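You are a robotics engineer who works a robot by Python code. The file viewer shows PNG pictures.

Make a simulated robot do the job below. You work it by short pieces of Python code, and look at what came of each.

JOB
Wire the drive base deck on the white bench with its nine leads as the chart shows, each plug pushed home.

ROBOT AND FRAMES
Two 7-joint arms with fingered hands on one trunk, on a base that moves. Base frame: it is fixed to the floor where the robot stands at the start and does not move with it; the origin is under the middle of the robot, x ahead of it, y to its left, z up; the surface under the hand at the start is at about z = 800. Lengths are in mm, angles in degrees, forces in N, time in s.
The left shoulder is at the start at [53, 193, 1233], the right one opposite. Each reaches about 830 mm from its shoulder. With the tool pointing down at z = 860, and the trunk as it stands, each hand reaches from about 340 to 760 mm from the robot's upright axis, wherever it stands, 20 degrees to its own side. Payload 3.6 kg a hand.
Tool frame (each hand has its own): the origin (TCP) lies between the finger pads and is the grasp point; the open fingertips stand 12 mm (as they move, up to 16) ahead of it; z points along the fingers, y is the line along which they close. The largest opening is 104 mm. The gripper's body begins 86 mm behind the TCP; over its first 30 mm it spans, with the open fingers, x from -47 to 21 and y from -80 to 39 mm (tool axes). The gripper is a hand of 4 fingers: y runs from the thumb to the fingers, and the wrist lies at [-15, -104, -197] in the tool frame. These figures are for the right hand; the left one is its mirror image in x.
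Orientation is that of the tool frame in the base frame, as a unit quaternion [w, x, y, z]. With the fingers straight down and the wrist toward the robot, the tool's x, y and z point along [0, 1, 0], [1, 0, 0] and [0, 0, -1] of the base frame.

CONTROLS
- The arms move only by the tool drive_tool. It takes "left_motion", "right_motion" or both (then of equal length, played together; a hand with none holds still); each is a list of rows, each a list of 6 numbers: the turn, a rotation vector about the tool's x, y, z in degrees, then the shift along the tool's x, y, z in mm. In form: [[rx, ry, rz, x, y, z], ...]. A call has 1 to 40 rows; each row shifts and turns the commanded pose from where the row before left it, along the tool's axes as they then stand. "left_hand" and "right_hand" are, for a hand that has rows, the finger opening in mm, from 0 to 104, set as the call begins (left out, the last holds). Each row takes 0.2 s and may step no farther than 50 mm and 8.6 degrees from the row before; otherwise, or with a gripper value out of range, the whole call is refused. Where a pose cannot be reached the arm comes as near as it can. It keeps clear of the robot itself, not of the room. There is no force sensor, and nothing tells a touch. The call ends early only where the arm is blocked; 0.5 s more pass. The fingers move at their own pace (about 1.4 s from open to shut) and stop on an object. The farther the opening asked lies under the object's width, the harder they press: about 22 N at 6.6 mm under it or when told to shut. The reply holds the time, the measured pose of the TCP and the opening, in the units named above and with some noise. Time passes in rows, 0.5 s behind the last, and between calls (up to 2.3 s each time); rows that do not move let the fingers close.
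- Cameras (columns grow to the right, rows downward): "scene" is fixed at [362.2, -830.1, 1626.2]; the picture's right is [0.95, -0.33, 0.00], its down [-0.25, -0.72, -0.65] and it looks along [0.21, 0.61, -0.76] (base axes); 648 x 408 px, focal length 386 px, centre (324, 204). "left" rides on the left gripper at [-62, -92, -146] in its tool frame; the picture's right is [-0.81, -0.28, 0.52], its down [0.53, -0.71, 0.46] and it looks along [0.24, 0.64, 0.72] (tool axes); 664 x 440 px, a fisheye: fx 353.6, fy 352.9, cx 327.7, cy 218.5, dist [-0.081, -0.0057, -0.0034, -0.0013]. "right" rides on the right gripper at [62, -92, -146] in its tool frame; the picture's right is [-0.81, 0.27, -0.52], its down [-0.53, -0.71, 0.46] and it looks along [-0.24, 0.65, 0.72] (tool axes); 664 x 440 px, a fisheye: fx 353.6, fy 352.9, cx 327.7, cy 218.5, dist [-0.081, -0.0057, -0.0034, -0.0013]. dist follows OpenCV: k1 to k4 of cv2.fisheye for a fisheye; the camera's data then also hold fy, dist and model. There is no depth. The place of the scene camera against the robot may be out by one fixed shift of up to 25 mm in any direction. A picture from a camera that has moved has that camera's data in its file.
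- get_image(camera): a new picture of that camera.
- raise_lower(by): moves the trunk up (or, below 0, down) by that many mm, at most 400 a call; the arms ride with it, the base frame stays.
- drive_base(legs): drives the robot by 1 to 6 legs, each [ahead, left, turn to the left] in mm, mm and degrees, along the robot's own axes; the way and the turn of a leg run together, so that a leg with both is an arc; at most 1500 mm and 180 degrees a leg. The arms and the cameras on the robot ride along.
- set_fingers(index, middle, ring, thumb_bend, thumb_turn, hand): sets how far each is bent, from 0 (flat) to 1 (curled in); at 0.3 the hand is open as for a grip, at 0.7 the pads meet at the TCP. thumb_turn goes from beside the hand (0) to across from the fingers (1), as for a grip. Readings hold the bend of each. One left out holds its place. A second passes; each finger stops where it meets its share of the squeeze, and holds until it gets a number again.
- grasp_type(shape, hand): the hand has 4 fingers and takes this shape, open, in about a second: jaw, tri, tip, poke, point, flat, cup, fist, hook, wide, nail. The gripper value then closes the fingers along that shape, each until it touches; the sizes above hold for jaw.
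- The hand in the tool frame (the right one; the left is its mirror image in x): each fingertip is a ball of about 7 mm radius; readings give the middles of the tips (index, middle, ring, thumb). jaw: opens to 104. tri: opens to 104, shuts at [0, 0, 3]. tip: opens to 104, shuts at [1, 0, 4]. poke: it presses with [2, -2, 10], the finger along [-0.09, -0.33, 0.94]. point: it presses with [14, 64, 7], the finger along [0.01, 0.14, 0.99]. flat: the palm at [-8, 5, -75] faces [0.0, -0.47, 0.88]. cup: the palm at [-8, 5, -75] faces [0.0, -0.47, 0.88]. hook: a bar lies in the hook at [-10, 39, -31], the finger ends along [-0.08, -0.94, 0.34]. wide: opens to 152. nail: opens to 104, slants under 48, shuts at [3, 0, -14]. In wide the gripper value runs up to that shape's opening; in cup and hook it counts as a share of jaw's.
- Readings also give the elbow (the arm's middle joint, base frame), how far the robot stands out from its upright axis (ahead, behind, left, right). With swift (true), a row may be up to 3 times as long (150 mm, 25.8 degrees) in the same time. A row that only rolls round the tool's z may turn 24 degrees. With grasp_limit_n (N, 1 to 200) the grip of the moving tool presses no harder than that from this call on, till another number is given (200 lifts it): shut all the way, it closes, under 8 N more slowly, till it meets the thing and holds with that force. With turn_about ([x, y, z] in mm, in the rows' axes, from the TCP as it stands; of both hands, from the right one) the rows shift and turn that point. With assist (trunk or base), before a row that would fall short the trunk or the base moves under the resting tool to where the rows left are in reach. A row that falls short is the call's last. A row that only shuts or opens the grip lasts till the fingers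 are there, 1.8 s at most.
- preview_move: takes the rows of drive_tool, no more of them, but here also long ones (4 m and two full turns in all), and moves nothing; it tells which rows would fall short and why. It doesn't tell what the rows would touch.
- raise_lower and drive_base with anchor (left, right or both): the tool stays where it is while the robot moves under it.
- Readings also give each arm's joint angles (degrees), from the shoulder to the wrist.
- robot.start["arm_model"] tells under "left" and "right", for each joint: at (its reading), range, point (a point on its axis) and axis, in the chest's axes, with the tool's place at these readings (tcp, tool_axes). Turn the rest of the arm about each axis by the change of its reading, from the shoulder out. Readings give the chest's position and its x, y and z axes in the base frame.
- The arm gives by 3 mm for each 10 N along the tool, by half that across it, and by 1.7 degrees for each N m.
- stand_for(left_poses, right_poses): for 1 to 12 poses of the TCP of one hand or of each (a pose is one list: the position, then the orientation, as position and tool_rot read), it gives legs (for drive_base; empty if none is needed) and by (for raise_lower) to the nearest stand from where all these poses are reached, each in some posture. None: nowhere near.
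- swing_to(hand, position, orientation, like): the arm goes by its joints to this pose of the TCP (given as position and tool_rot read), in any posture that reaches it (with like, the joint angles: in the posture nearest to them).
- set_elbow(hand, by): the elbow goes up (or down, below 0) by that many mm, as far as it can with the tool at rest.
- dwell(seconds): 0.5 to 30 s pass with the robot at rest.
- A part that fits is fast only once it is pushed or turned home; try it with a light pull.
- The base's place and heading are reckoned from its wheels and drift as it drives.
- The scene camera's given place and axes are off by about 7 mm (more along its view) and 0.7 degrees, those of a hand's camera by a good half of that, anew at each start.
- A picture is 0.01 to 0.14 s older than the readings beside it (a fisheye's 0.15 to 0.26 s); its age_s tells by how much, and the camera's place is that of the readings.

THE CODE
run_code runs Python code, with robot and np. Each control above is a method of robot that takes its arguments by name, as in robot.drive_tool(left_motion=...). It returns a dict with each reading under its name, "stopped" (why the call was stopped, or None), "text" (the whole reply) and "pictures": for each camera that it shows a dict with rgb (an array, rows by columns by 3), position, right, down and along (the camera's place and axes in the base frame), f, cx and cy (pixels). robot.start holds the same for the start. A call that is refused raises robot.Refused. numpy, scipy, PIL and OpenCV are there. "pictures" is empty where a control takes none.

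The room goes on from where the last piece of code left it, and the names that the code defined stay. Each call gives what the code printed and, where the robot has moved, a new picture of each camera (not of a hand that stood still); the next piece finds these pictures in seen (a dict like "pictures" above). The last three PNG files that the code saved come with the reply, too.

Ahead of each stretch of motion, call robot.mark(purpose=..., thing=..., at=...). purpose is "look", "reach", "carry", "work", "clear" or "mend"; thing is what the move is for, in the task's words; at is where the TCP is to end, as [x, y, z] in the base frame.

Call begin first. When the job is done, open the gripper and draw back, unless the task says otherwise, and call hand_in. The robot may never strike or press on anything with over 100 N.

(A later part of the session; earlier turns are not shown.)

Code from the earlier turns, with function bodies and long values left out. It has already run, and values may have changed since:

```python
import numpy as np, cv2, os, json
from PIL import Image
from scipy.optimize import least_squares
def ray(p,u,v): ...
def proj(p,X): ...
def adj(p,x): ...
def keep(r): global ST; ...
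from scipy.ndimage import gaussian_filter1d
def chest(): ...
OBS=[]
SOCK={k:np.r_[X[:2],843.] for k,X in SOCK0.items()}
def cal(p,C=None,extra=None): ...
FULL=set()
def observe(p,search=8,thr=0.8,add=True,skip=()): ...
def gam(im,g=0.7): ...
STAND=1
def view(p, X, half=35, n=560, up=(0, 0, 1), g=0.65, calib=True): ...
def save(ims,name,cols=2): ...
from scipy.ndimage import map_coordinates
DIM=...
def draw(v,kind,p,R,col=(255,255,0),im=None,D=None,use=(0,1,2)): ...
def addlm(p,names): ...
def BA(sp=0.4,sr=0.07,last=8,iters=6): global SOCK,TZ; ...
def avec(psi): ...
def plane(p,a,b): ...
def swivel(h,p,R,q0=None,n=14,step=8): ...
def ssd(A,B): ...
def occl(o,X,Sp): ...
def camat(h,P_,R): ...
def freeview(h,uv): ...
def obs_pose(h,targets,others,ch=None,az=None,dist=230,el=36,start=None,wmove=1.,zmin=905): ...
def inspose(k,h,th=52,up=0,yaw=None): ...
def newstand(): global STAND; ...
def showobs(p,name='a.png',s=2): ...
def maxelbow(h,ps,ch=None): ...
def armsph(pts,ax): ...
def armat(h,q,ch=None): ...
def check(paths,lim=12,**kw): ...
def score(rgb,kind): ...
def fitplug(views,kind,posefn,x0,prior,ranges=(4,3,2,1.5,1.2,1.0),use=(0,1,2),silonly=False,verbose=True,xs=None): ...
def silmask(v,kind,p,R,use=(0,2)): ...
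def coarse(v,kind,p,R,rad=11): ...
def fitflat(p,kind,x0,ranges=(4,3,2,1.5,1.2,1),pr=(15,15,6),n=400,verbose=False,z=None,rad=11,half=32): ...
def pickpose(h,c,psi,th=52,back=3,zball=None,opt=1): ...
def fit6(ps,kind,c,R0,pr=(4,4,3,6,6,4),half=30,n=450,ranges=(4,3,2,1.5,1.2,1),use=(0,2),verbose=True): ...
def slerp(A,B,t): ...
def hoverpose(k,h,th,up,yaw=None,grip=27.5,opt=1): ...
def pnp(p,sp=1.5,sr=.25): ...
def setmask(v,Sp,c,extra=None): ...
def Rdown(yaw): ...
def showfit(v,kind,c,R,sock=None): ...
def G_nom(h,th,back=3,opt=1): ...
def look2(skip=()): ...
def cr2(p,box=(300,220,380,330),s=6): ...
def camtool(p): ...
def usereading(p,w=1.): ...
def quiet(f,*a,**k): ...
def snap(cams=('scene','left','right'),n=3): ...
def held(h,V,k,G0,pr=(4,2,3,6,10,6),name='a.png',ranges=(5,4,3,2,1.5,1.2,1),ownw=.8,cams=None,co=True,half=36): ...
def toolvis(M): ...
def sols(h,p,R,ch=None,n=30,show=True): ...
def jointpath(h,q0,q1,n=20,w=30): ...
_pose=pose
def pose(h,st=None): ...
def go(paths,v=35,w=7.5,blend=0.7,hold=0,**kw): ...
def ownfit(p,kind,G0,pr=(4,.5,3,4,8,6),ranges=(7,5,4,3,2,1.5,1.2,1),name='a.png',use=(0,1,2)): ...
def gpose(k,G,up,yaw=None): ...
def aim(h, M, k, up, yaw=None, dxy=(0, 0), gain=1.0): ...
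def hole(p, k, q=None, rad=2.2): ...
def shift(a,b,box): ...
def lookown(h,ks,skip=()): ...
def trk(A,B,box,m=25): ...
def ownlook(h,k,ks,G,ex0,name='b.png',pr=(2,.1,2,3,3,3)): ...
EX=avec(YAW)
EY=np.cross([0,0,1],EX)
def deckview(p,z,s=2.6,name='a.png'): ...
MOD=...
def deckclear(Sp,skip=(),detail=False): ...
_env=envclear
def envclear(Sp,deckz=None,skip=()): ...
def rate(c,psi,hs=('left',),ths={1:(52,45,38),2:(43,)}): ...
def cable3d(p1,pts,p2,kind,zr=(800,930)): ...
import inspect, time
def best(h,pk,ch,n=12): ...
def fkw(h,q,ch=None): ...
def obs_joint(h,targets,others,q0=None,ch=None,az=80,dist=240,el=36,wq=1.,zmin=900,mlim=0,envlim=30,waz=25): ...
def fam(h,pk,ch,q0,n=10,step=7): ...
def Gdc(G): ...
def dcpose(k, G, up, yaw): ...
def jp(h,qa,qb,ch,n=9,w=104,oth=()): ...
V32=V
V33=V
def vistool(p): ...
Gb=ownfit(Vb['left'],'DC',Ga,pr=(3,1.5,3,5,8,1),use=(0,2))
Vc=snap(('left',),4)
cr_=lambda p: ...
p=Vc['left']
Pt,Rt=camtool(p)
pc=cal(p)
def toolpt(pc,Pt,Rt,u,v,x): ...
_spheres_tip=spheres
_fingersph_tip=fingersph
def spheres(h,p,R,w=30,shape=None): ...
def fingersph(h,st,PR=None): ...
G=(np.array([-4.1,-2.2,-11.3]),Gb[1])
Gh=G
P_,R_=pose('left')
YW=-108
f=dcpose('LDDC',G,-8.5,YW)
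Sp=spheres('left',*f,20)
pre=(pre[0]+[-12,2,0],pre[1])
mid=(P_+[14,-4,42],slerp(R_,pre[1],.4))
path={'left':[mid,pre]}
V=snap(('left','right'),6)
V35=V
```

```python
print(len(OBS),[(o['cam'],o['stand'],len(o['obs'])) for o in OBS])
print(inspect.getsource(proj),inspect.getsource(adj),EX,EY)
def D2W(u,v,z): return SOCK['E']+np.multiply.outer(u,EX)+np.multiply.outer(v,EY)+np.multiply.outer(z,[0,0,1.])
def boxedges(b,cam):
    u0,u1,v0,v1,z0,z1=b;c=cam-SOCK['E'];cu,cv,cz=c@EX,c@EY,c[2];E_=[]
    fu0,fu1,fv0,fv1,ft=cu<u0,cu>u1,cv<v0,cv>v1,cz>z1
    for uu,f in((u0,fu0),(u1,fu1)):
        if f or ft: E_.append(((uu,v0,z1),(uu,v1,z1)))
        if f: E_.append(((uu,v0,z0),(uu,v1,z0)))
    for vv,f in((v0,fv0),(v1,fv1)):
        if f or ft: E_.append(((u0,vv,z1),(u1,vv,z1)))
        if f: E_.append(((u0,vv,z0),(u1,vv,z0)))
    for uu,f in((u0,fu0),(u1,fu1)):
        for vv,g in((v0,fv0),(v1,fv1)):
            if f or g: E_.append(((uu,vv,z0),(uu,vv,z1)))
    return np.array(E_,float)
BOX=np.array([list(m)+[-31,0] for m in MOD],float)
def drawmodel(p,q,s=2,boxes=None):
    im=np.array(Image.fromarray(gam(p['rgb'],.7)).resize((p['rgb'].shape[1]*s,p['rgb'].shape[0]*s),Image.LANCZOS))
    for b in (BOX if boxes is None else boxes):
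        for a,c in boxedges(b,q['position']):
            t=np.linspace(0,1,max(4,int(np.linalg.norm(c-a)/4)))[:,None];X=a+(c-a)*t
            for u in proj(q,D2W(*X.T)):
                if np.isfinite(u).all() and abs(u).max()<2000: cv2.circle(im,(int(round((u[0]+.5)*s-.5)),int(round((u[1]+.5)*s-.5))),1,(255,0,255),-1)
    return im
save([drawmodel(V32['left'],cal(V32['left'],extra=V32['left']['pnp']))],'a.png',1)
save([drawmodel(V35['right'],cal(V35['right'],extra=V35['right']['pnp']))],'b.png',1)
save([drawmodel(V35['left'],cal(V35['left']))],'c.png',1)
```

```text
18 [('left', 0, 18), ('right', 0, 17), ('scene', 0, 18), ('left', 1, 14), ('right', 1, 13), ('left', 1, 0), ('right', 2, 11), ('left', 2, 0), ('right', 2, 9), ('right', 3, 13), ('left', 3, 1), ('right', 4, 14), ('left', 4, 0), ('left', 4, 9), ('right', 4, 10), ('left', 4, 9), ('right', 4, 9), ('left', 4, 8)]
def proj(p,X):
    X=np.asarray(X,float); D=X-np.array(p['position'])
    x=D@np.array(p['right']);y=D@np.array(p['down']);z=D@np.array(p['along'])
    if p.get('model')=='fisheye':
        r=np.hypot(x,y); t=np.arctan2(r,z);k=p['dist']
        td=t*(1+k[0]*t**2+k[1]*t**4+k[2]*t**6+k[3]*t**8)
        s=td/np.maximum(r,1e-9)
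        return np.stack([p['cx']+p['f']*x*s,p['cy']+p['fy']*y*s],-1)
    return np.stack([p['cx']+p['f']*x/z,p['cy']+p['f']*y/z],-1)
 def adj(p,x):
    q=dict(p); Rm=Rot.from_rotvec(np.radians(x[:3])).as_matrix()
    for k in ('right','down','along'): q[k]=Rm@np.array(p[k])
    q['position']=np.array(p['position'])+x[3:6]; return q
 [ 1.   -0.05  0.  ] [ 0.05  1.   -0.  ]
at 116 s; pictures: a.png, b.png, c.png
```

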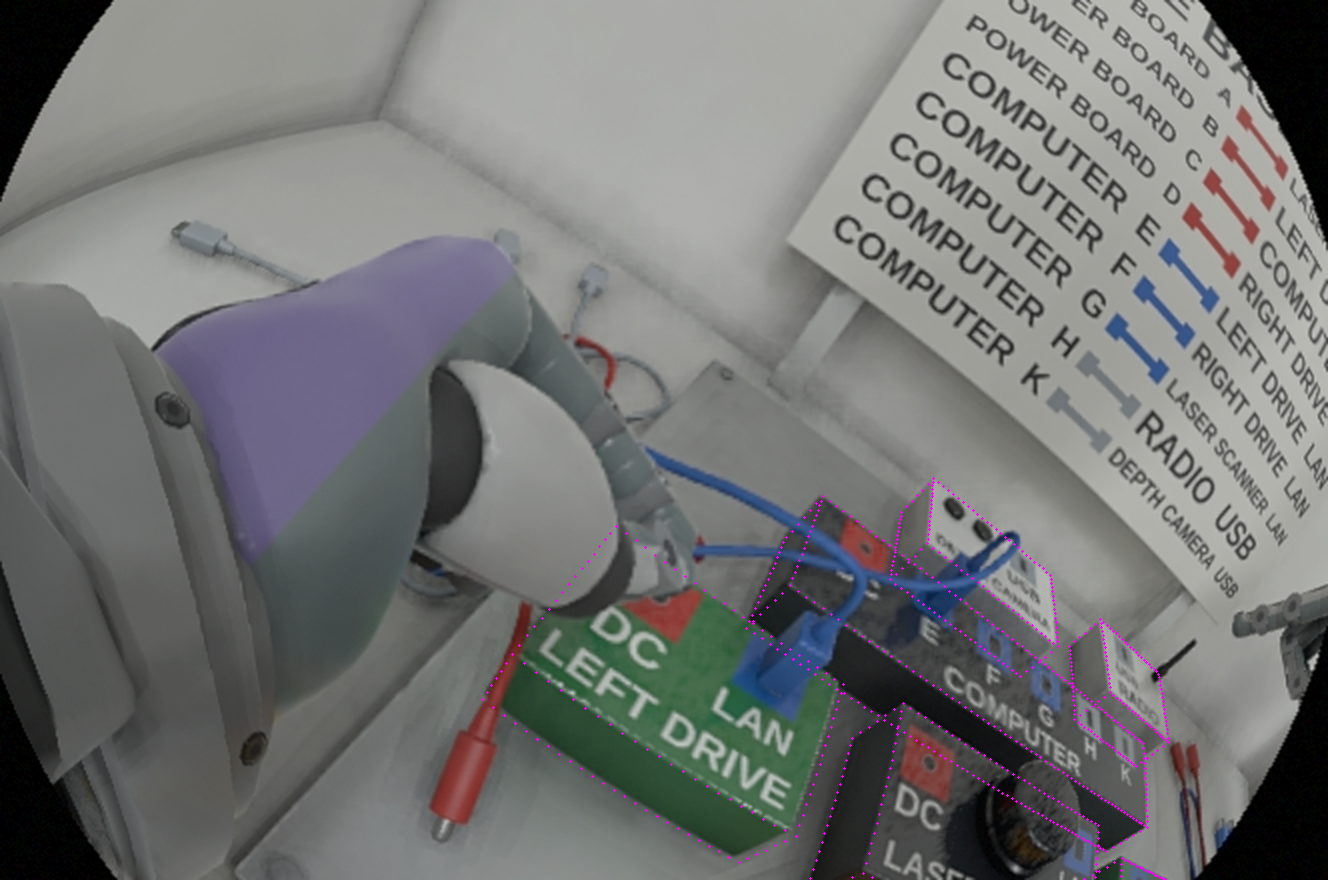

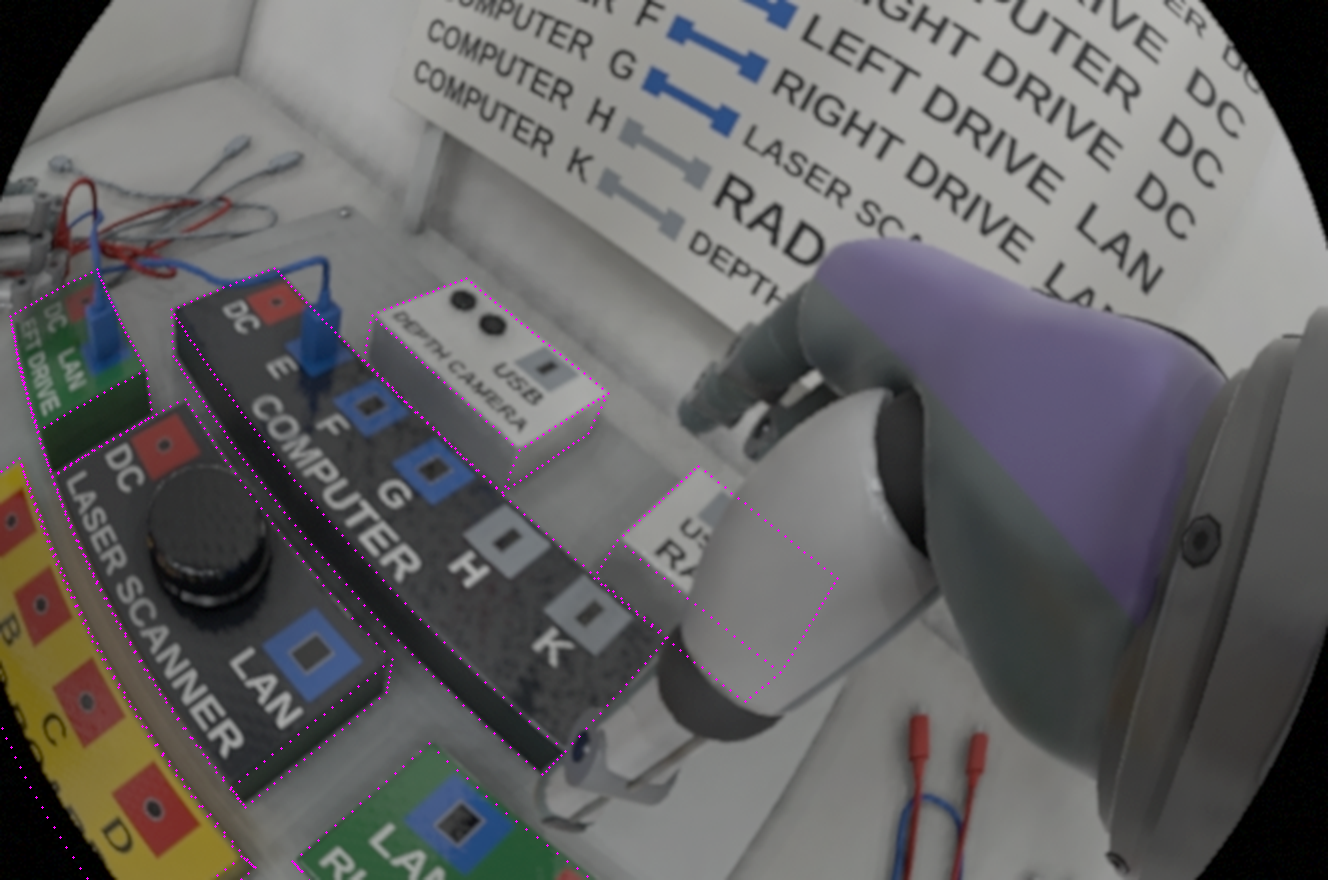

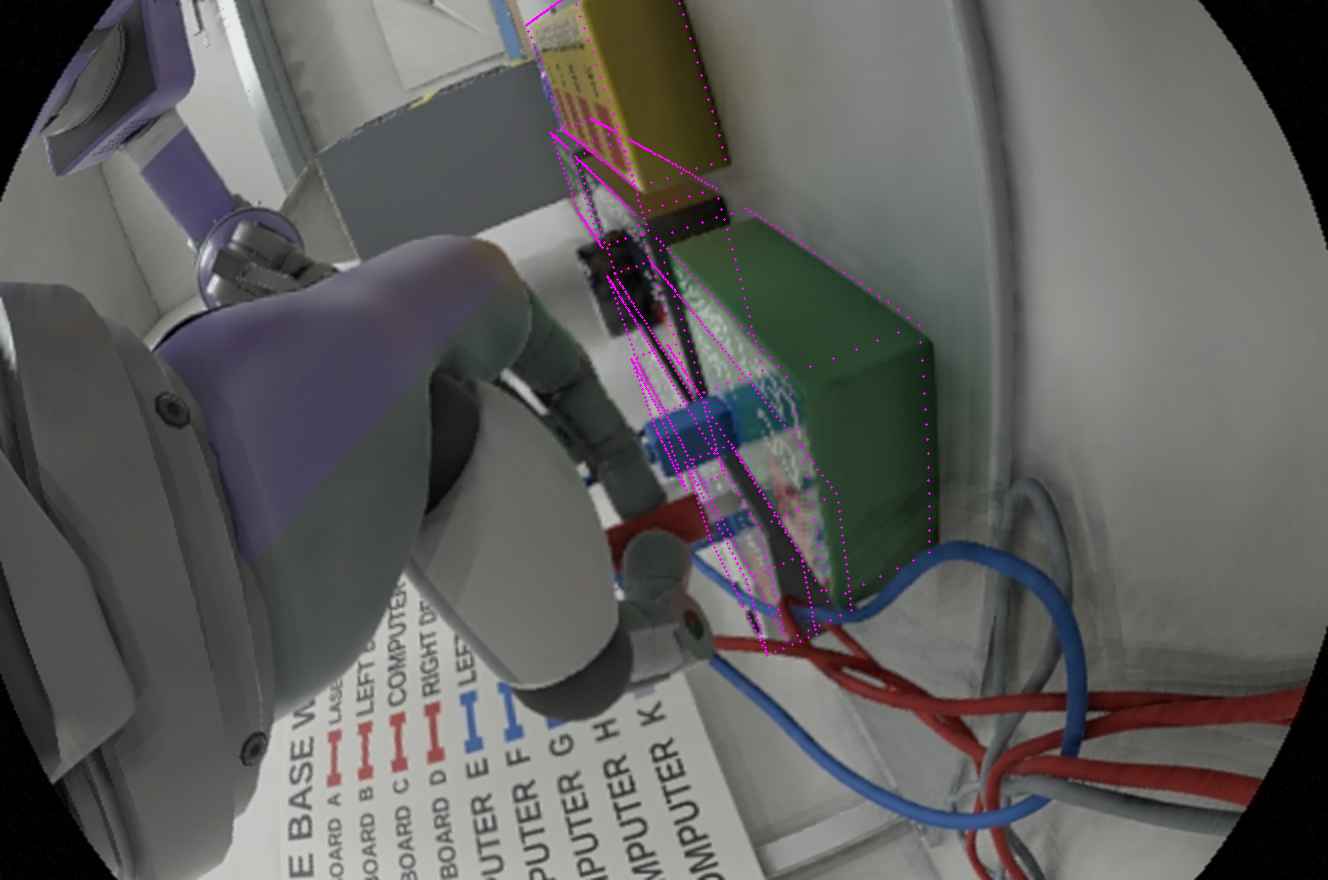

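```python
from scipy.ndimage import gaussian_filter
def boxsel(b,cam):
    u0,u1,v0,v1,z0,z1=b;c=cam-SOCK['E'];cu,cv,cz=c@EX,c@EY,c[2];E_=[];fu=(cu<u0-2,cu>u1+2);fv=(cv<v0-2,cv>v1+2)
    for i in (0,1):
        E_.append(((i,2,5),(i,3,5)));E_.append(((0,2+i,5),(1,2+i,5)))
        if fu[i]: E_.append(((i,2,4),(i,3,4)))
        if fv[i]: E_.append(((0,2+i,4),(1,2+i,4)))
        for j in (0,1):
            if fu[i] or fv[j]: E_.append(((i,2+j,4),(i,2+j,5)))
    return E_
def hidden(cam,X,Sp=None):
    o=cam-SOCK['E'];o=np.array([o@EX,o@EY,o[2]]);D=X-SOCK['E'];D=np.c_[D@EX,D@EY,D[:,2]]-o;hid=np.zeros(len(X),bool)
    bs=[b+np.array([1,-1,1,-1,0,-.8]) for b in BOX]+[np.array([-128,-76,-92,-40,0,28.])]
    for k in FULL: q=SOCK[k]-SOCK['E'];bs.append(np.array([q@EX-9,q@EX+9,q@EY-8,q@EY+8,0,34.]))
    for b in bs:
        t0=(b[::2]-o)/D;t1=(b[1::2]-o)/D;a=np.minimum(t0,t1).max(1);c=np.maximum(t0,t1).min(1);hid|=(a<c)&(a<.985)&(c>0)
    if Sp is not None:
        D=X-cam;L=np.linalg.norm(D,axis=1);D=D/L[:,None]
        for s in Sp:
            w=s[:3]-cam
            if np.linalg.norm(w)<s[3]+25: continue
            t=D@w;hid|=(t>0)&(t<L)&(w@w-t*t<(s[3]+2)**2)
    return hid
HM={}
def handmask(h):
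    if h not in HM:
        m=np.zeros((440,664),np.uint8);P=np.array([[0,135],[45,138],[78,158],[170,132],[230,110],[258,118],[272,150],[305,185],[335,235],[345,265],[362,300],[366,335],[345,356],[290,368],[210,290],[185,320],[138,362],[130,440],[0,440]])
        if h=='right': P=np.c_[656-P[:,0],P[:,1]];P[[0,-1],0]=664
        cv2.fillPoly(m,[P.astype(np.int32)],1);yy,xx=np.mgrid[:440,:664];m[np.hypot(xx-327.7,yy-218.5)>330]=1;HM[h]=m
    return HM[h]
def occl_sph(p):
    st=p['st'];S_=[]
    for h in('left','right'):
        try: s=spheres(h,*_pose(h,st),st[h+'_gripper_width'],st[h+'_shape'])
        except Exception: continue
        S_.append(s[:6] if h==p['cam'] else s)
    return np.vstack(S_) if S_ else None
def esamples(p,q,step=4):
    S_=[]
    for bi,b in enumerate(BOX):
        for ia,ib in boxsel(b,q['position']):
            A,B=D2W(*b[list(ia)]),D2W(*b[list(ib)]);t=np.linspace(0,1,200);U=proj(q,A+(B-A)*t[:,None]);s=np.r_[0,np.cumsum(np.linalg.norm(np.diff(U,axis=0),axis=1))]
            if s[-1]<8: continue
            for tt in np.interp(np.arange(3,s[-1]-3,step),s,t): S_.append((bi,*ia,*ib,tt))
    S_=np.array(S_);X,T=epts(S_,BOX);U=proj(q,X);H,W=p['rgb'].shape[:2]
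    ok=(U[:,0]>6)&(U[:,0]<W-7)&(U[:,1]>6)&(U[:,1]<H-7)&((X-q['position'])@q['along']>20)
    S_,X,U=S_[ok],X[ok],U[ok];ok=~hidden(q['position'],X,occl_sph(p) if p['stand']==STAND else None)
    if p['cam']!='scene': ok&=handmask(p['cam'])[U[:,1].astype(int),U[:,0].astype(int)]==0
    return S_[ok]
def epts(S_,B):
    i=S_[:,0].astype(int)[:,None];a=B[i,S_[:,1:4].astype(int)];b=B[i,S_[:,4:7].astype(int)];X=a+(b-a)*S_[:,7:8];T=b-a
    return D2W(*X.T),D2W(*(X+T/np.linalg.norm(T,axis=1)[:,None]).T)
def ematch(p,q,S_,r,B=None):
    if 'sm' not in p: p['sm']=gaussian_filter(p['rgb'].astype(float),(.5,.5,0))
    X,X2=epts(S_,BOX if B is None else B);U=proj(q,X);t=proj(q,X2)-U;t/=np.linalg.norm(t,axis=1)[:,None];n=np.c_[-t[:,1],t[:,0]];s=np.arange(-r-1,r+1.01,.25);pr=0
    for o in(-1.2,0,1.2):
        P=U[:,None]+s[None,:,None]*n[:,None]+o*t[:,None];pr=pr+np.stack([map_coordinates(p['sm'][...,c],[P[...,1],P[...,0]],order=1,mode='nearest') for c in range(3)],-1)/3
    g=np.linalg.norm(gaussian_filter1d(pr,2,axis=1,order=1),axis=-1)*4;w=g*np.exp(-.5*(s/(1.2*r))**2);w[:,:4]=0;w[:,-4:]=0
    pk=np.zeros_like(g,bool);pk[:,1:-1]=(g[:,1:-1]>=g[:,:-2])&(g[:,1:-1]>=g[:,2:]);j=np.argmax(w*pk,1).clip(1,len(s)-2);i=np.arange(len(j));a,b,c=g[i,j-1],g[i,j],g[i,j+1]
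    ok=pk[i,j]&(b>4)&(w[i,j]>0);d=s[j]+.25*.5*(a-c)/np.minimum(a-2*b+c,-1e-6)
    return S_[ok],(U+d[:,None]*n)[ok],n[ok],np.minimum(b[ok]/14,1)
def edgeBA(ps,ranges=(5,3,2,1.5,1.2),fitbox=True,sp=1.5,sr=.25,verbose=True,se=.6):
    global BOX
    ex=np.array([p.get('pnp',np.zeros(6)) for p in ps],float);base=[cal(p) for p in ps];B0=BOX.copy();nb=30 if fitbox else 0;xb=np.zeros(nb)
    def mkB(xb):
        B=B0.copy()
        if nb: B[:,:4]+=xb[:28].reshape(7,4);B[:,4]+=xb[28];B[:,5]+=xb[29]
        return B
    for r in ranges:
        ms=[]
        for p,b,e in zip(ps,base,ex): q=adj(b,e);ms.append(ematch(p,q,esamples(p,q),r))
        def f(x):
            B=mkB(x[:nb]);o=[x[:nb]/4]
            for i,(p,b,m) in enumerate(zip(ps,base,ms)):
                e=x[nb+6*i:nb+6*i+6];q=adj(b,e);k=2 if p['stand']!=STAND else 1;o+=[e[:3]/sr,e[3:]/sp/k]
                if len(m[0]): o.append(((proj(q,epts(m[0],B)[0])-m[1])*m[2]).sum(1)*m[3]/(se*max(1,r/2)))
                ks=list(p.get('obs',{}))
                if ks: o.append((proj(q,np.array([SOCK[k] for k in ks]))-np.array([p['obs'][k] for k in ks])).ravel()/.15)
            return np.concatenate(o)
        o=least_squares(f,np.r_[xb,ex.ravel()],loss='cauchy',max_nfev=15);xb=o.x[:nb];ex=o.x[nb:].reshape(-1,6);BOX=mkB(xb)
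    sd=np.sqrt(np.diag(np.linalg.inv(o.jac.T@o.jac)))
    for i,(p,b,e,m) in enumerate(zip(ps,base,ex,ms)):
        p['pnp']=e;p['ex']=e;p['efit']=True;d=((proj(adj(b,e),epts(m[0],BOX)[0])-m[1])*m[2]).sum(1) if len(m[0]) else np.zeros(1)
        if verbose: print(p['cam'],len(p.get('obs',{})),len(d),'med %.2f'%np.median(abs(d)),e,'sd',sd[nb+6*i+3:nb+6*i+6])
ps=[o for o in OBS if o['cam']!='scene' and len(o['obs'])>=8 and 'st' in o]+[V32['left'],V33['left'],V35['right'],V35['left']]
print(len(ps))
for p in ps:
    if p.get('obs'): quiet(pnp,p)
t0=time.time();edgeBA(ps,ranges=(4,2.5,1.5,1.2));print(time.time()-t0);print(BOX.round(1))
save([drawmodel(V35['left'],cal(V35['left'],extra=V35['left']['pnp']))],'c.png',1)
save([drawmodel(V32['left'],cal(V32['left'],extra=V32['left']['pnp']))],'a.png',1)
```

```text
17
left 18 586 med 0.27 [-0.17  0.14 -0.05 -0.29  1.53 -0.94] sd [0.3  0.44 0.42]
right 17 561 med 0.25 [-0.11  0.29  0.21  1.21 -1.07  2.66] sd [0.31 0.53 0.52]
left 14 667 med 0.19 [-0.22  0.02  0.3  -0.17  1.3  -0.64] sd [0.42 0.51 0.26]
right 13 530 med 0.23 [-0.23 -0.02  0.29  0.35  1.45  1.33] sd [0.55 0.59 0.5 ]
right 11 376 med 0.31 [-0.07  0.05  0.15  1.25 -0.98  0.5 ] sd [0.71 0.77 0.71]
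right 9 592 med 0.25 [-0.1   0.39  0.15  1.43  0.42  0.94] sd [0.29 0.32 0.23]
right 13 712 med 0.26 [-0.3   0.3   0.16  1.41  0.64 -0.22] sd [0.24 0.32 0.22]
right 14 688 med 0.24 [ 0.12  0.28  0.19  1.62 -2.4   0.31] sd [0.25 0.24 0.24]
left 9 591 med 0.18 [-0.09 -0.13  0.28 -1.51 -0.97 -0.37] sd [0.23 0.3  0.26]
right 10 681 med 0.24 [0.04 0.22 0.35 1.65 0.16 0.71] sd [0.26 0.24 0.28]
left 9 559 med 0.20 [-0.14 -0.14  0.33 -1.03  0.09  0.18] sd [0.2  0.29 0.24]
right 9 673 med 0.25 [0.04 0.2  0.36 1.71 0.24 1.2 ] sd [0.26 0.26 0.26]
left 8 453 med 0.17 [-0.14 -0.14  0.34 -1.19 -0.56 -2.15] sd [0.34 0.45 0.47]
left 6 396 med 0.28 [-0.02 -0.08  0.25 -0.67 -0.22 -0.6 ] sd [0.24 0.28 0.37]
left 5 338 med 0.21 [-0.08 -0.07  0.19 -3.19 -1.56  0.34] sd [0.31 0.28 0.35]
right 11 687 med 0.26 [-0.01  0.26  0.26  1.73  0.57  1.  ] sd [0.25 0.26 0.23]
left 0 412 med 0.33 [-0.02 -0.03  0.11 -2.37 -3.05  0.14] sd [0.32 0.3  0.19]
64.73802709579468
[[ -53.1   15.6 -205.4   73.4  -31.3   -1. ]
 [  41.6  111.1 -100.9    8.5  -31.3   -1. ]
 [  41.6  111.2 -251.3 -161.3  -31.3   -1. ]
 [-152.9  -83.8   40.1  139.1  -31.3   -1. ]
 [-153.2  -73.6 -140.2    8.9  -31.3   -1. ]
 [-154.   -84.4 -270.7 -171.2  -31.3   -1. ]
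 [-238.5 -169.2 -160.4   29.9  -31.3   -1. ]]
at 116 s; pictures: c.png, a.png
```

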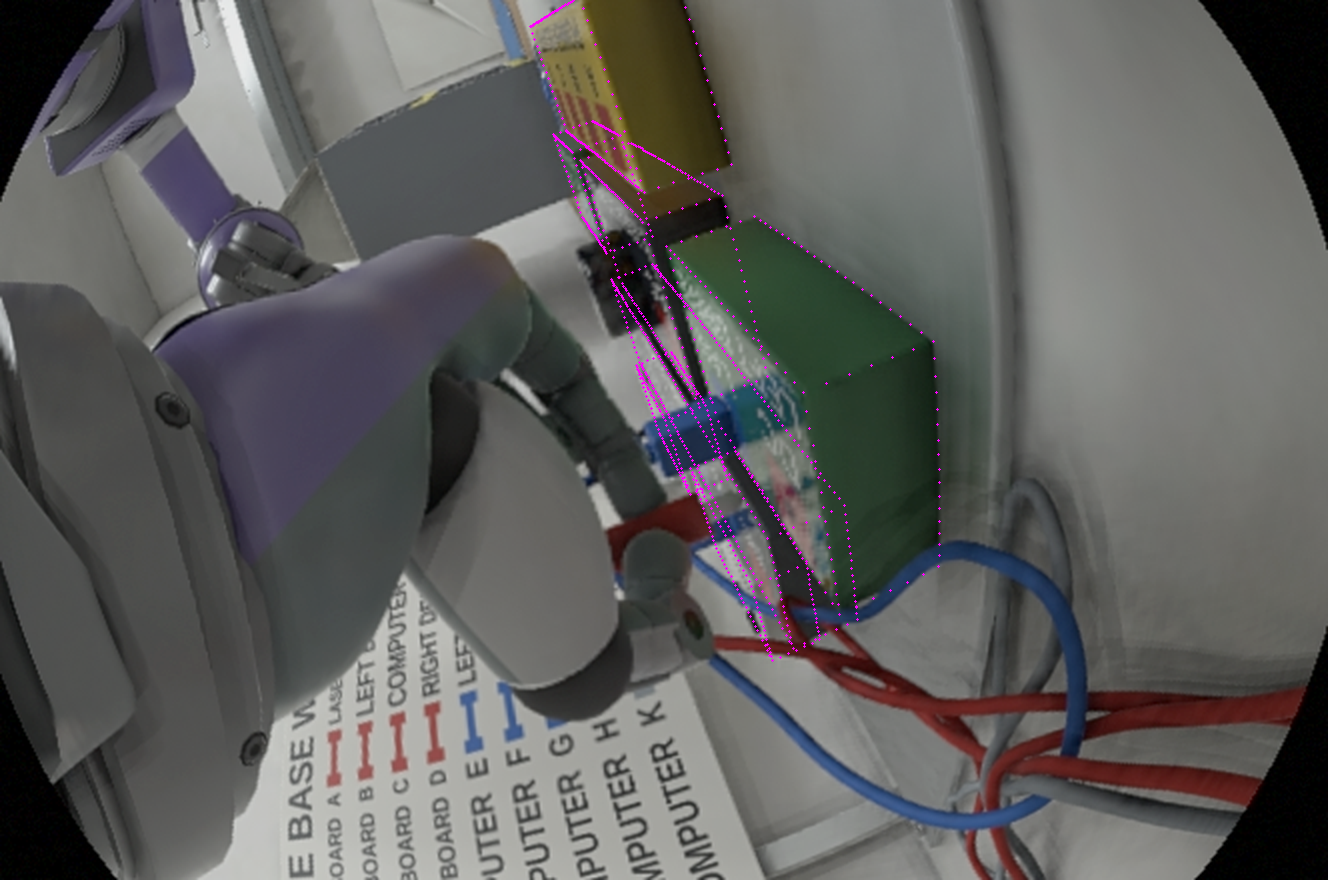

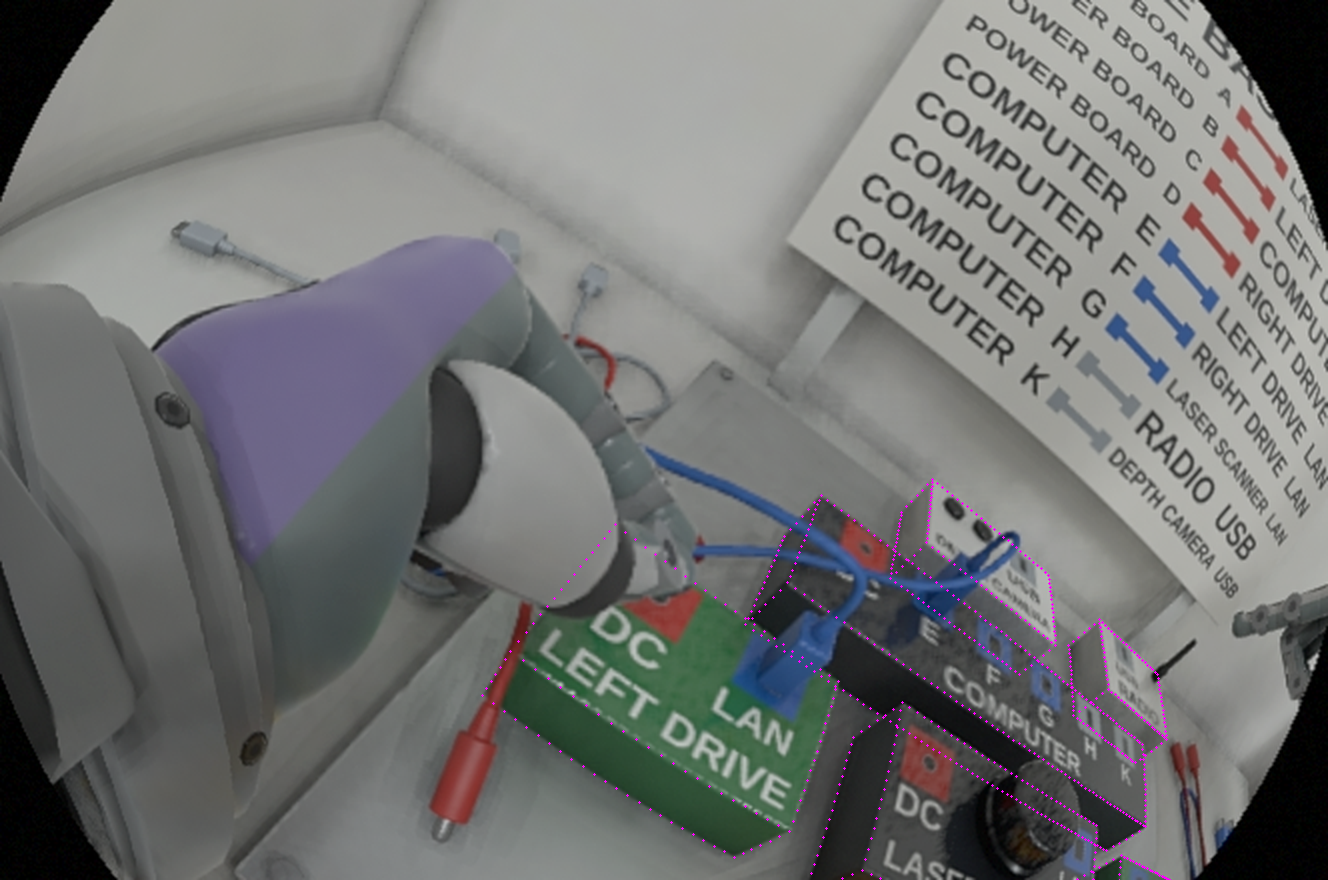

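```python
d=SOCK['CDC']-SOCK['K'];YAW=np.degrees(np.arctan2(d[1],d[0]))-90;print(YAW);EX=avec(YAW);EY=avec(YAW+90)
print({k:(round((v-SOCK['E'])@EX,1),round((v-SOCK['E'])@EY,1)) for k,v in SOCK.items()})
for p in ps:
    if p.get('obs'): quiet(pnp,p)
edgeBA(ps,ranges=(3,2,1.5,1.2));print(BOX.round(1))
```

```text
-3.437982910847552
{'A': (np.float64(-185.3), np.float64(-0.1)), 'B': (np.float64(-185.2), np.float64(-44.3)), 'C': (np.float64(-185.2), np.float64(-88.4)), 'D': (np.float64(-185.2), np.float64(-132.5)), 'LSDC': (np.float64(-94.9), np.float64(-10.1)), 'LSLAN': (np.float64(-95.0), np.float64(-122.4)), 'LDDC': (np.float64(-100.1), np.float64(112.9)), 'LDLAN': (np.float64(-100.0), np.float64(65.0)), 'CDC': (np.float64(0.0), np.float64(44.0)), 'E': (np.float64(0.0), np.float64(0.0)), 'F': (np.float64(0.0), np.float64(-44.1)), 'G': (np.float64(0.0), np.float64(-88.1)), 'H': (np.float64(0.0), np.float64(-132.1)), 'K': (np.float64(0.0), np.float64(-176.1)), 'RDLAN': (np.float64(-100.0), np.float64(-197.4)), 'RDDC': (np.float64(-100.1), np.float64(-245.4)), 'DEP': (np.float64(95.1), np.float64(-70.8)), 'RAD': (np.float64(95.0), np.float64(-190.9))}
left 18 590 med 0.23 [-0.03  0.15 -0.14  0.1   1.32 -0.21] sd [0.27 0.36 0.35]
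right 17 562 med 0.29 [-0.    0.12  0.06  0.35 -0.65  1.02] sd [0.27 0.45 0.44]
left 14 677 med 0.18 [-0.05 -0.04  0.07 -0.15  0.83 -0.42] sd [0.34 0.36 0.18]
right 13 535 med 0.21 [-0.15 -0.07  0.1  -0.67  1.56  1.  ] sd [0.47 0.47 0.47]
right 11 376 med 0.26 [-0.01  0.03 -0.02  0.28 -0.84  0.25] sd [0.53 0.49 0.62]
right 9 587 med 0.24 [ 0.03  0.16 -0.07  0.55  0.29  0.16] sd [0.25 0.25 0.18]
right 13 714 med 0.24 [-0.17  0.09 -0.05  0.35  0.47 -1.1 ] sd [0.2  0.2  0.18]
right 14 687 med 0.22 [ 0.1   0.07 -0.09  0.13 -1.71 -0.14] sd [0.2  0.16 0.19]
left 9 592 med 0.17 [ 0.01 -0.05 -0.01 -0.53 -0.87  0.1 ] sd [0.18 0.23 0.2 ]
right 10 683 med 0.23 [0.01 0.05 0.05 0.29 0.91 0.46] sd [0.2  0.17 0.19]
left 9 558 med 0.20 [-0.07 -0.04  0.02 -0.02  0.36  0.57] sd [0.16 0.22 0.18]
right 9 678 med 0.23 [-0.    0.03  0.06  0.33  1.04  0.95] sd [0.2  0.19 0.18]
left 8 450 med 0.17 [-0.08 -0.02  0.03  0.35 -0.02 -1.43] sd [0.3  0.37 0.42]
left 6 399 med 0.27 [ 0.03 -0.11  0.06  0.03  0.47 -0.52] sd [0.23 0.27 0.38]
left 5 336 med 0.23 [ 0.02 -0.05 -0.07 -1.91 -0.94  0.94] sd [0.29 0.25 0.36]
right 11 686 med 0.24 [-0.02  0.05 -0.03  0.21  1.21  0.5 ] sd [0.21 0.2  0.18]
left 0 410 med 0.38 [-0.01 -0.03 -0.14 -0.96 -2.31  0.11] sd [0.3  0.28 0.19]
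[[ -52.5   16.3 -205.6   73.4  -31.4   -1.1]
 [  42.4  112.  -100.7    8.8  -31.4   -1.1]
 [  42.6  112.2 -251.1 -161.2  -31.4   -1.1]
 [-152.7  -83.6   39.4  138.5  -31.4   -1.1]
 [-152.7  -73.  -140.7    8.2  -31.4   -1.1]
 [-153.1  -83.5 -271.3 -171.7  -31.4   -1.1]
 [-238.  -168.7 -161.2   28.6  -31.4   -1.1]]
at 116 s; pictures: none, as the robot has not moved
```

```python
_pnp=pnp
def pnp(p,sp=1.5,sr=.25):
    return cal(p,extra=p['pnp']) if p.get('efit') else _pnp(p,sp,sr)
def efit(p,skip=(),holes=True,ranges=(3,2,1.5,1.2),init=None):
    p['efit']=False
    if holes: observe(p,5,thr=.8,add=False,skip=skip)
    else: p['obs']={}
    p['pnp']=np.zeros(6) if init is None else np.array(init,float)
    if len(p['obs'])>=3: quiet(_pnp,p)
    edgeBA([p],ranges=ranges,fitbox=False)
def look(cams=('left','right'),skip=(),n=5,noholes=(),init={}):
    V=snap(cams,n)
    for c in cams: efit(V[c],skip,c not in noholes,(5,3,2,1.5,1.2) if c in noholes else (3,2,1.5,1.2),init.get(c))
    return V
V=V35
M=held('left',V,'LDDC',Gh,pr=(2,.4,2,4,6,1),co=False,half=30)
M1=held('left',V,'LDDC',Gh,pr=(2,.2,2,2,6,1),co=False,half=30,cams=('left',),name='b.png')
```

```text
x [-0.2  -0.73  0.35  0.61  0.39 -0.06] 
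sd [0.11 0.15 0.18 0.67 0.69 0.98] inl [38, 57] med res 0.33
tip-socket [-11.81   1.87  13.1 ] lean x,y deg [ 0.29 -0.77] yaw 75.9 | G [ -4.06  -2.93 -11.7 ] axis [-0.93  0.05  0.36] vis-kin [-1.85 -1.88 -0.16]
x [-0.01 -0.05 -0.74 -0.19 -1.55 -0.06] 
sd [0.22 0.2  0.3  1.52 2.28 1.  ] inl [38] med res 0.45
tip-socket [-11.57   1.39  12.92] lean x,y deg [-1.31  0.58] yaw 75.9 | G [ -3.83  -2.26 -10.61] axis [-0.95  0.03  0.33] vis-kin [-1.85 -1.88 -0.16]
at 116 s; pictures: a.png, b.png
```

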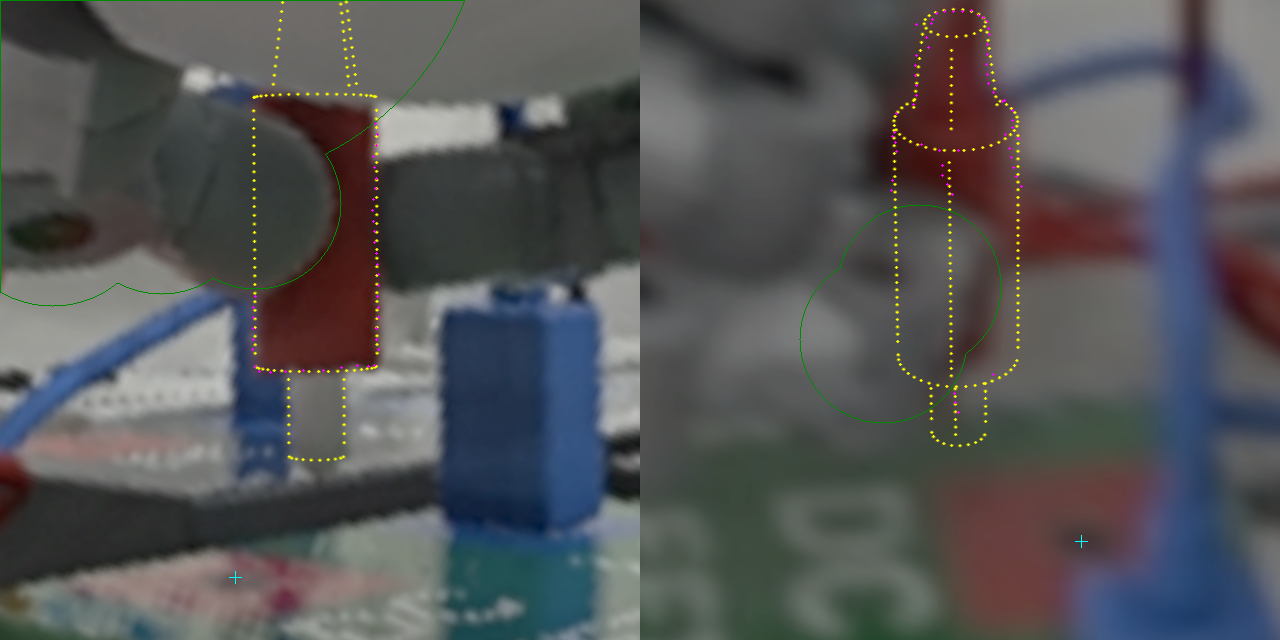

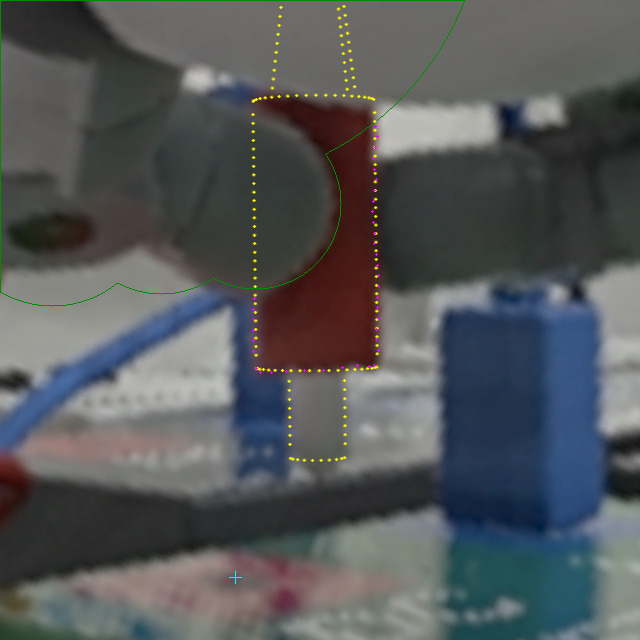

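```python
DIM['DC'].update(l=9.7)
M1=held('left',V,'LDDC',Gh,pr=(2,.2,2,2,4,1),co=False,half=30,cams=('left',),name='b.png')
tg=aim('left',M1,'LDDC',2.5,gain=0.5);P_,R_=pose('left')
r=go({'left':[(tg[0]+[-1,0,4],tg[1]),tg]},v=6,w=2,hold=2)
V=look(noholes=('left',),init={'left':V35['left']['pnp']},n=6);V36=V
M=held('left',V,'LDDC',M1['G'],pr=(1,.3,1,2,4,1),co=False,half=26)
M1=held('left',V,'LDDC',Gh,pr=(2,.2,2,2,4,1),co=False,half=26,cams=('left',),name='b.png')
save([view(cal(V[c],extra=V[c]['pnp']),SOCK['LDDC']+[0,0,8],18,640,calib=False,g=.5)['rgb'] for c in V],'b.png')
```

```text
x [-0.04 -0.05 -0.74  0.   -1.3  -0.06] 
sd [0.21 0.2  0.3  1.42 2.1  1.  ] inl [38] med res 0.44
tip-socket [-11.53   1.3   11.74] lean x,y deg [-1.13  0.32] yaw 75.9 | G [ -3.81  -2.26 -10.62] axis [-0.94  0.04  0.33] vis-kin [-1.85 -1.88 -0.16]
left at [617.7  17.7 863. ] err [ 1.74  0.91 -0.82] 0.11 deg w 4.6 q [  11.   31.   22.   91.  105.  -76. -164.] elbow [209.5, 69.7, 968.5] t 117.8
left 0 412 med 0.40 [-0.12 -0.09 -0.25  0.1  -2.91  0.09] sd [0.29 0.23 0.17]
right 11 675 med 0.24 [-0.    0.06 -0.03  0.38  1.12  0.46] sd [0.2  0.2  0.18]
x [-0.17 -0.54  0.73 -3.32  1.95 -0.01] 
sd [0.13 0.11 0.09 0.61 0.4  0.96] inl [28, 65] med res 0.46
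tip-socket [1.97 0.04 2.11] lean x,y deg [2.38 2.63] yaw 75.7 | G [ -3.91  -2.8  -11.37] axis [-0.93 -0.02  0.36] vis-kin [-0.4  -2.6   0.24]
x [-0.41 -0.03 -0.89 -1.89  3.01 -0.06] 
sd [0.17 0.19 0.31 1.49 2.16 1.  ] inl [29] med res 0.38
tip-socket [ 3.34 -1.58  2.33] lean x,y deg [4.18 0.55] yaw 75.7 | G [ -3.4   -2.26 -10.61] axis [-0.92  0.    0.4 ] vis-kin [-0.4  -2.6   0.24]
at 118 s; pictures: scene, left, a.png, b.png
```

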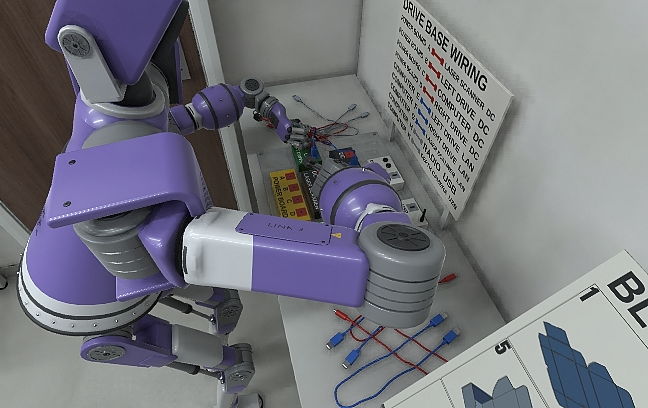

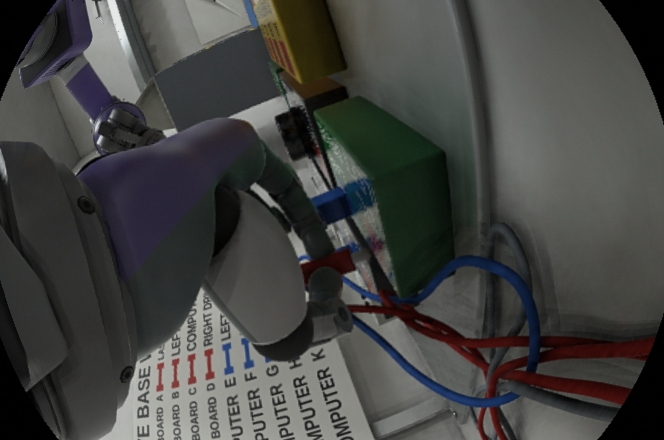

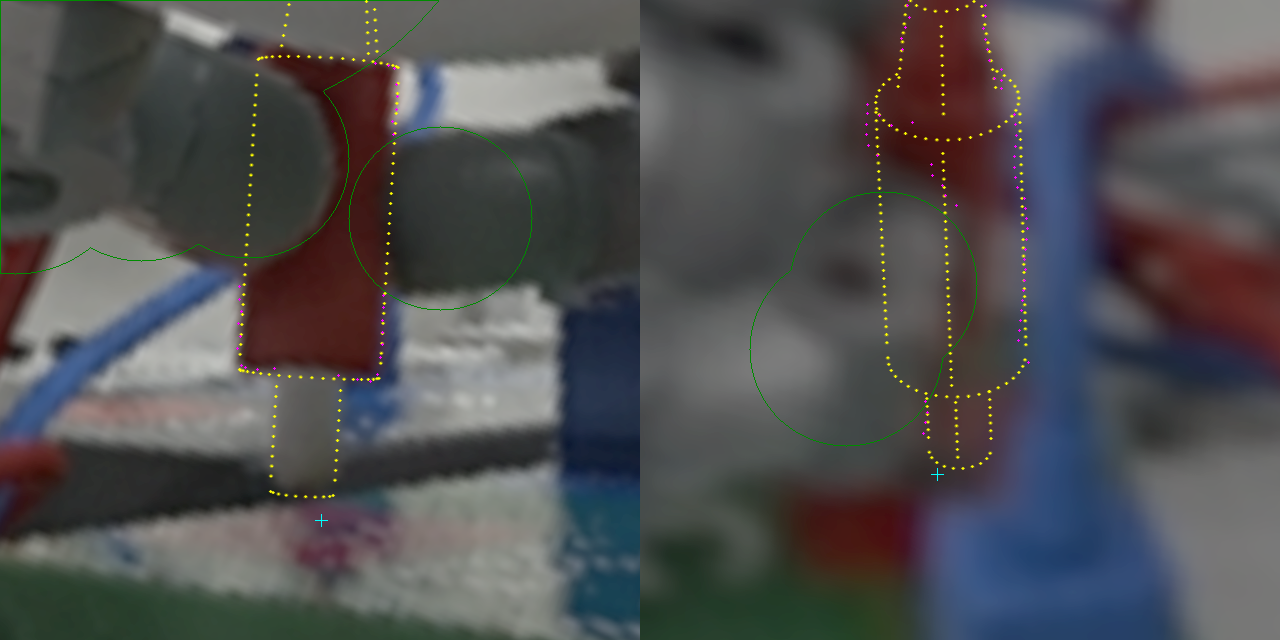

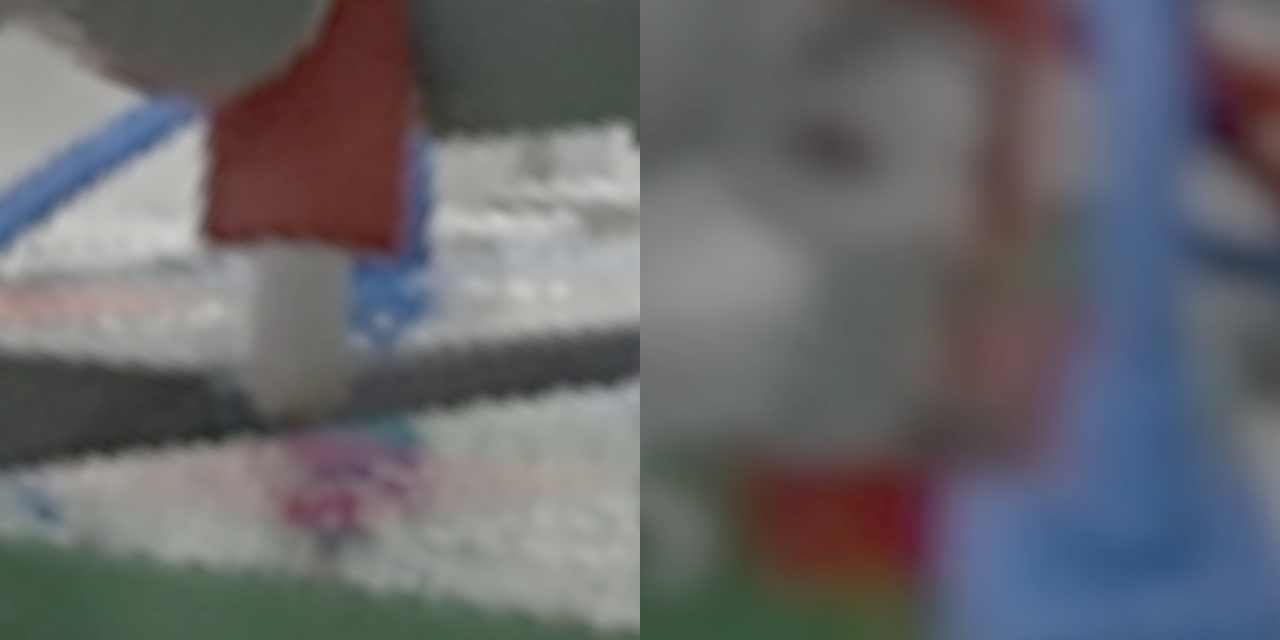

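```python
Vr=snap(('right',),14)['right'];efit(Vr)
def redview(p,c,R,half=26):
    v=view(cal(p,extra=p['pnp']),c,half,640,calib=False,g=1);a=v['rgb'].astype(float);d=(a[...,0]-.5*a[...,1]-.5*a[...,2])
    im=np.repeat(np.clip(d*4+40,0,255)[...,None],3,2).astype(np.uint8);return np.vstack([draw(v,'DC',c,R,im=im.copy()),draw(v,'DC',c,R,im=gam(v['rgb'],.5))])
Ma=quiet(held,'left',V35,'LDDC',Gh,pr=(2,.2,2,2,4,1),co=False,half=30,cams=('left',),name='b.png')
save([redview(V35['right'],Ma['c'],Ma['R']),redview(Vr,M1['c'],M1['R'])],'a.png',2)
```

```text
right 11 677 med 0.24 [ 0.    0.07 -0.03  0.39  1.1   0.45] sd [0.2  0.2  0.18]
Traceback (most recent call last):
  File "code127", line 6, in <module>
    save([redview(V35['right'],Ma['c'],Ma['R']),redview(Vr,M1['c'],M1['R'])],'a.png',2)
                               ~~^^^^^
TypeError: string indices must be integers, not 'str'
at 118 s; pictures: b.png
```

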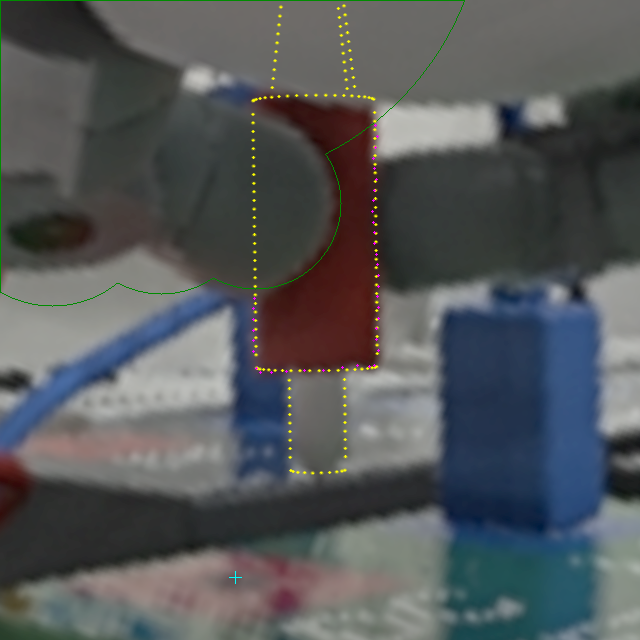

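```python
Ma=held('left',V35,'LDDC',Gh,pr=(2,.2,2,2,4,1),co=False,half=30,cams=('left',),name='a.png')
save([redview(V35['right'],Ma['c'],Ma['R']),redview(Vr,M1['c'],M1['R'])],'a.png',2)
```

```text
x [-0.04 -0.05 -0.74  0.   -1.3  -0.06] 
sd [0.21 0.2  0.3  1.42 2.1  1.  ] inl [38] med res 0.44
tip-socket [-11.53   1.3   11.74] lean x,y deg [-1.13  0.32] yaw 75.9 | G [ -3.81  -2.26 -10.62] axis [-0.94  0.04  0.33] vis-kin [-1.85 -1.88 -0.16]
at 118 s; pictures: a.png
```

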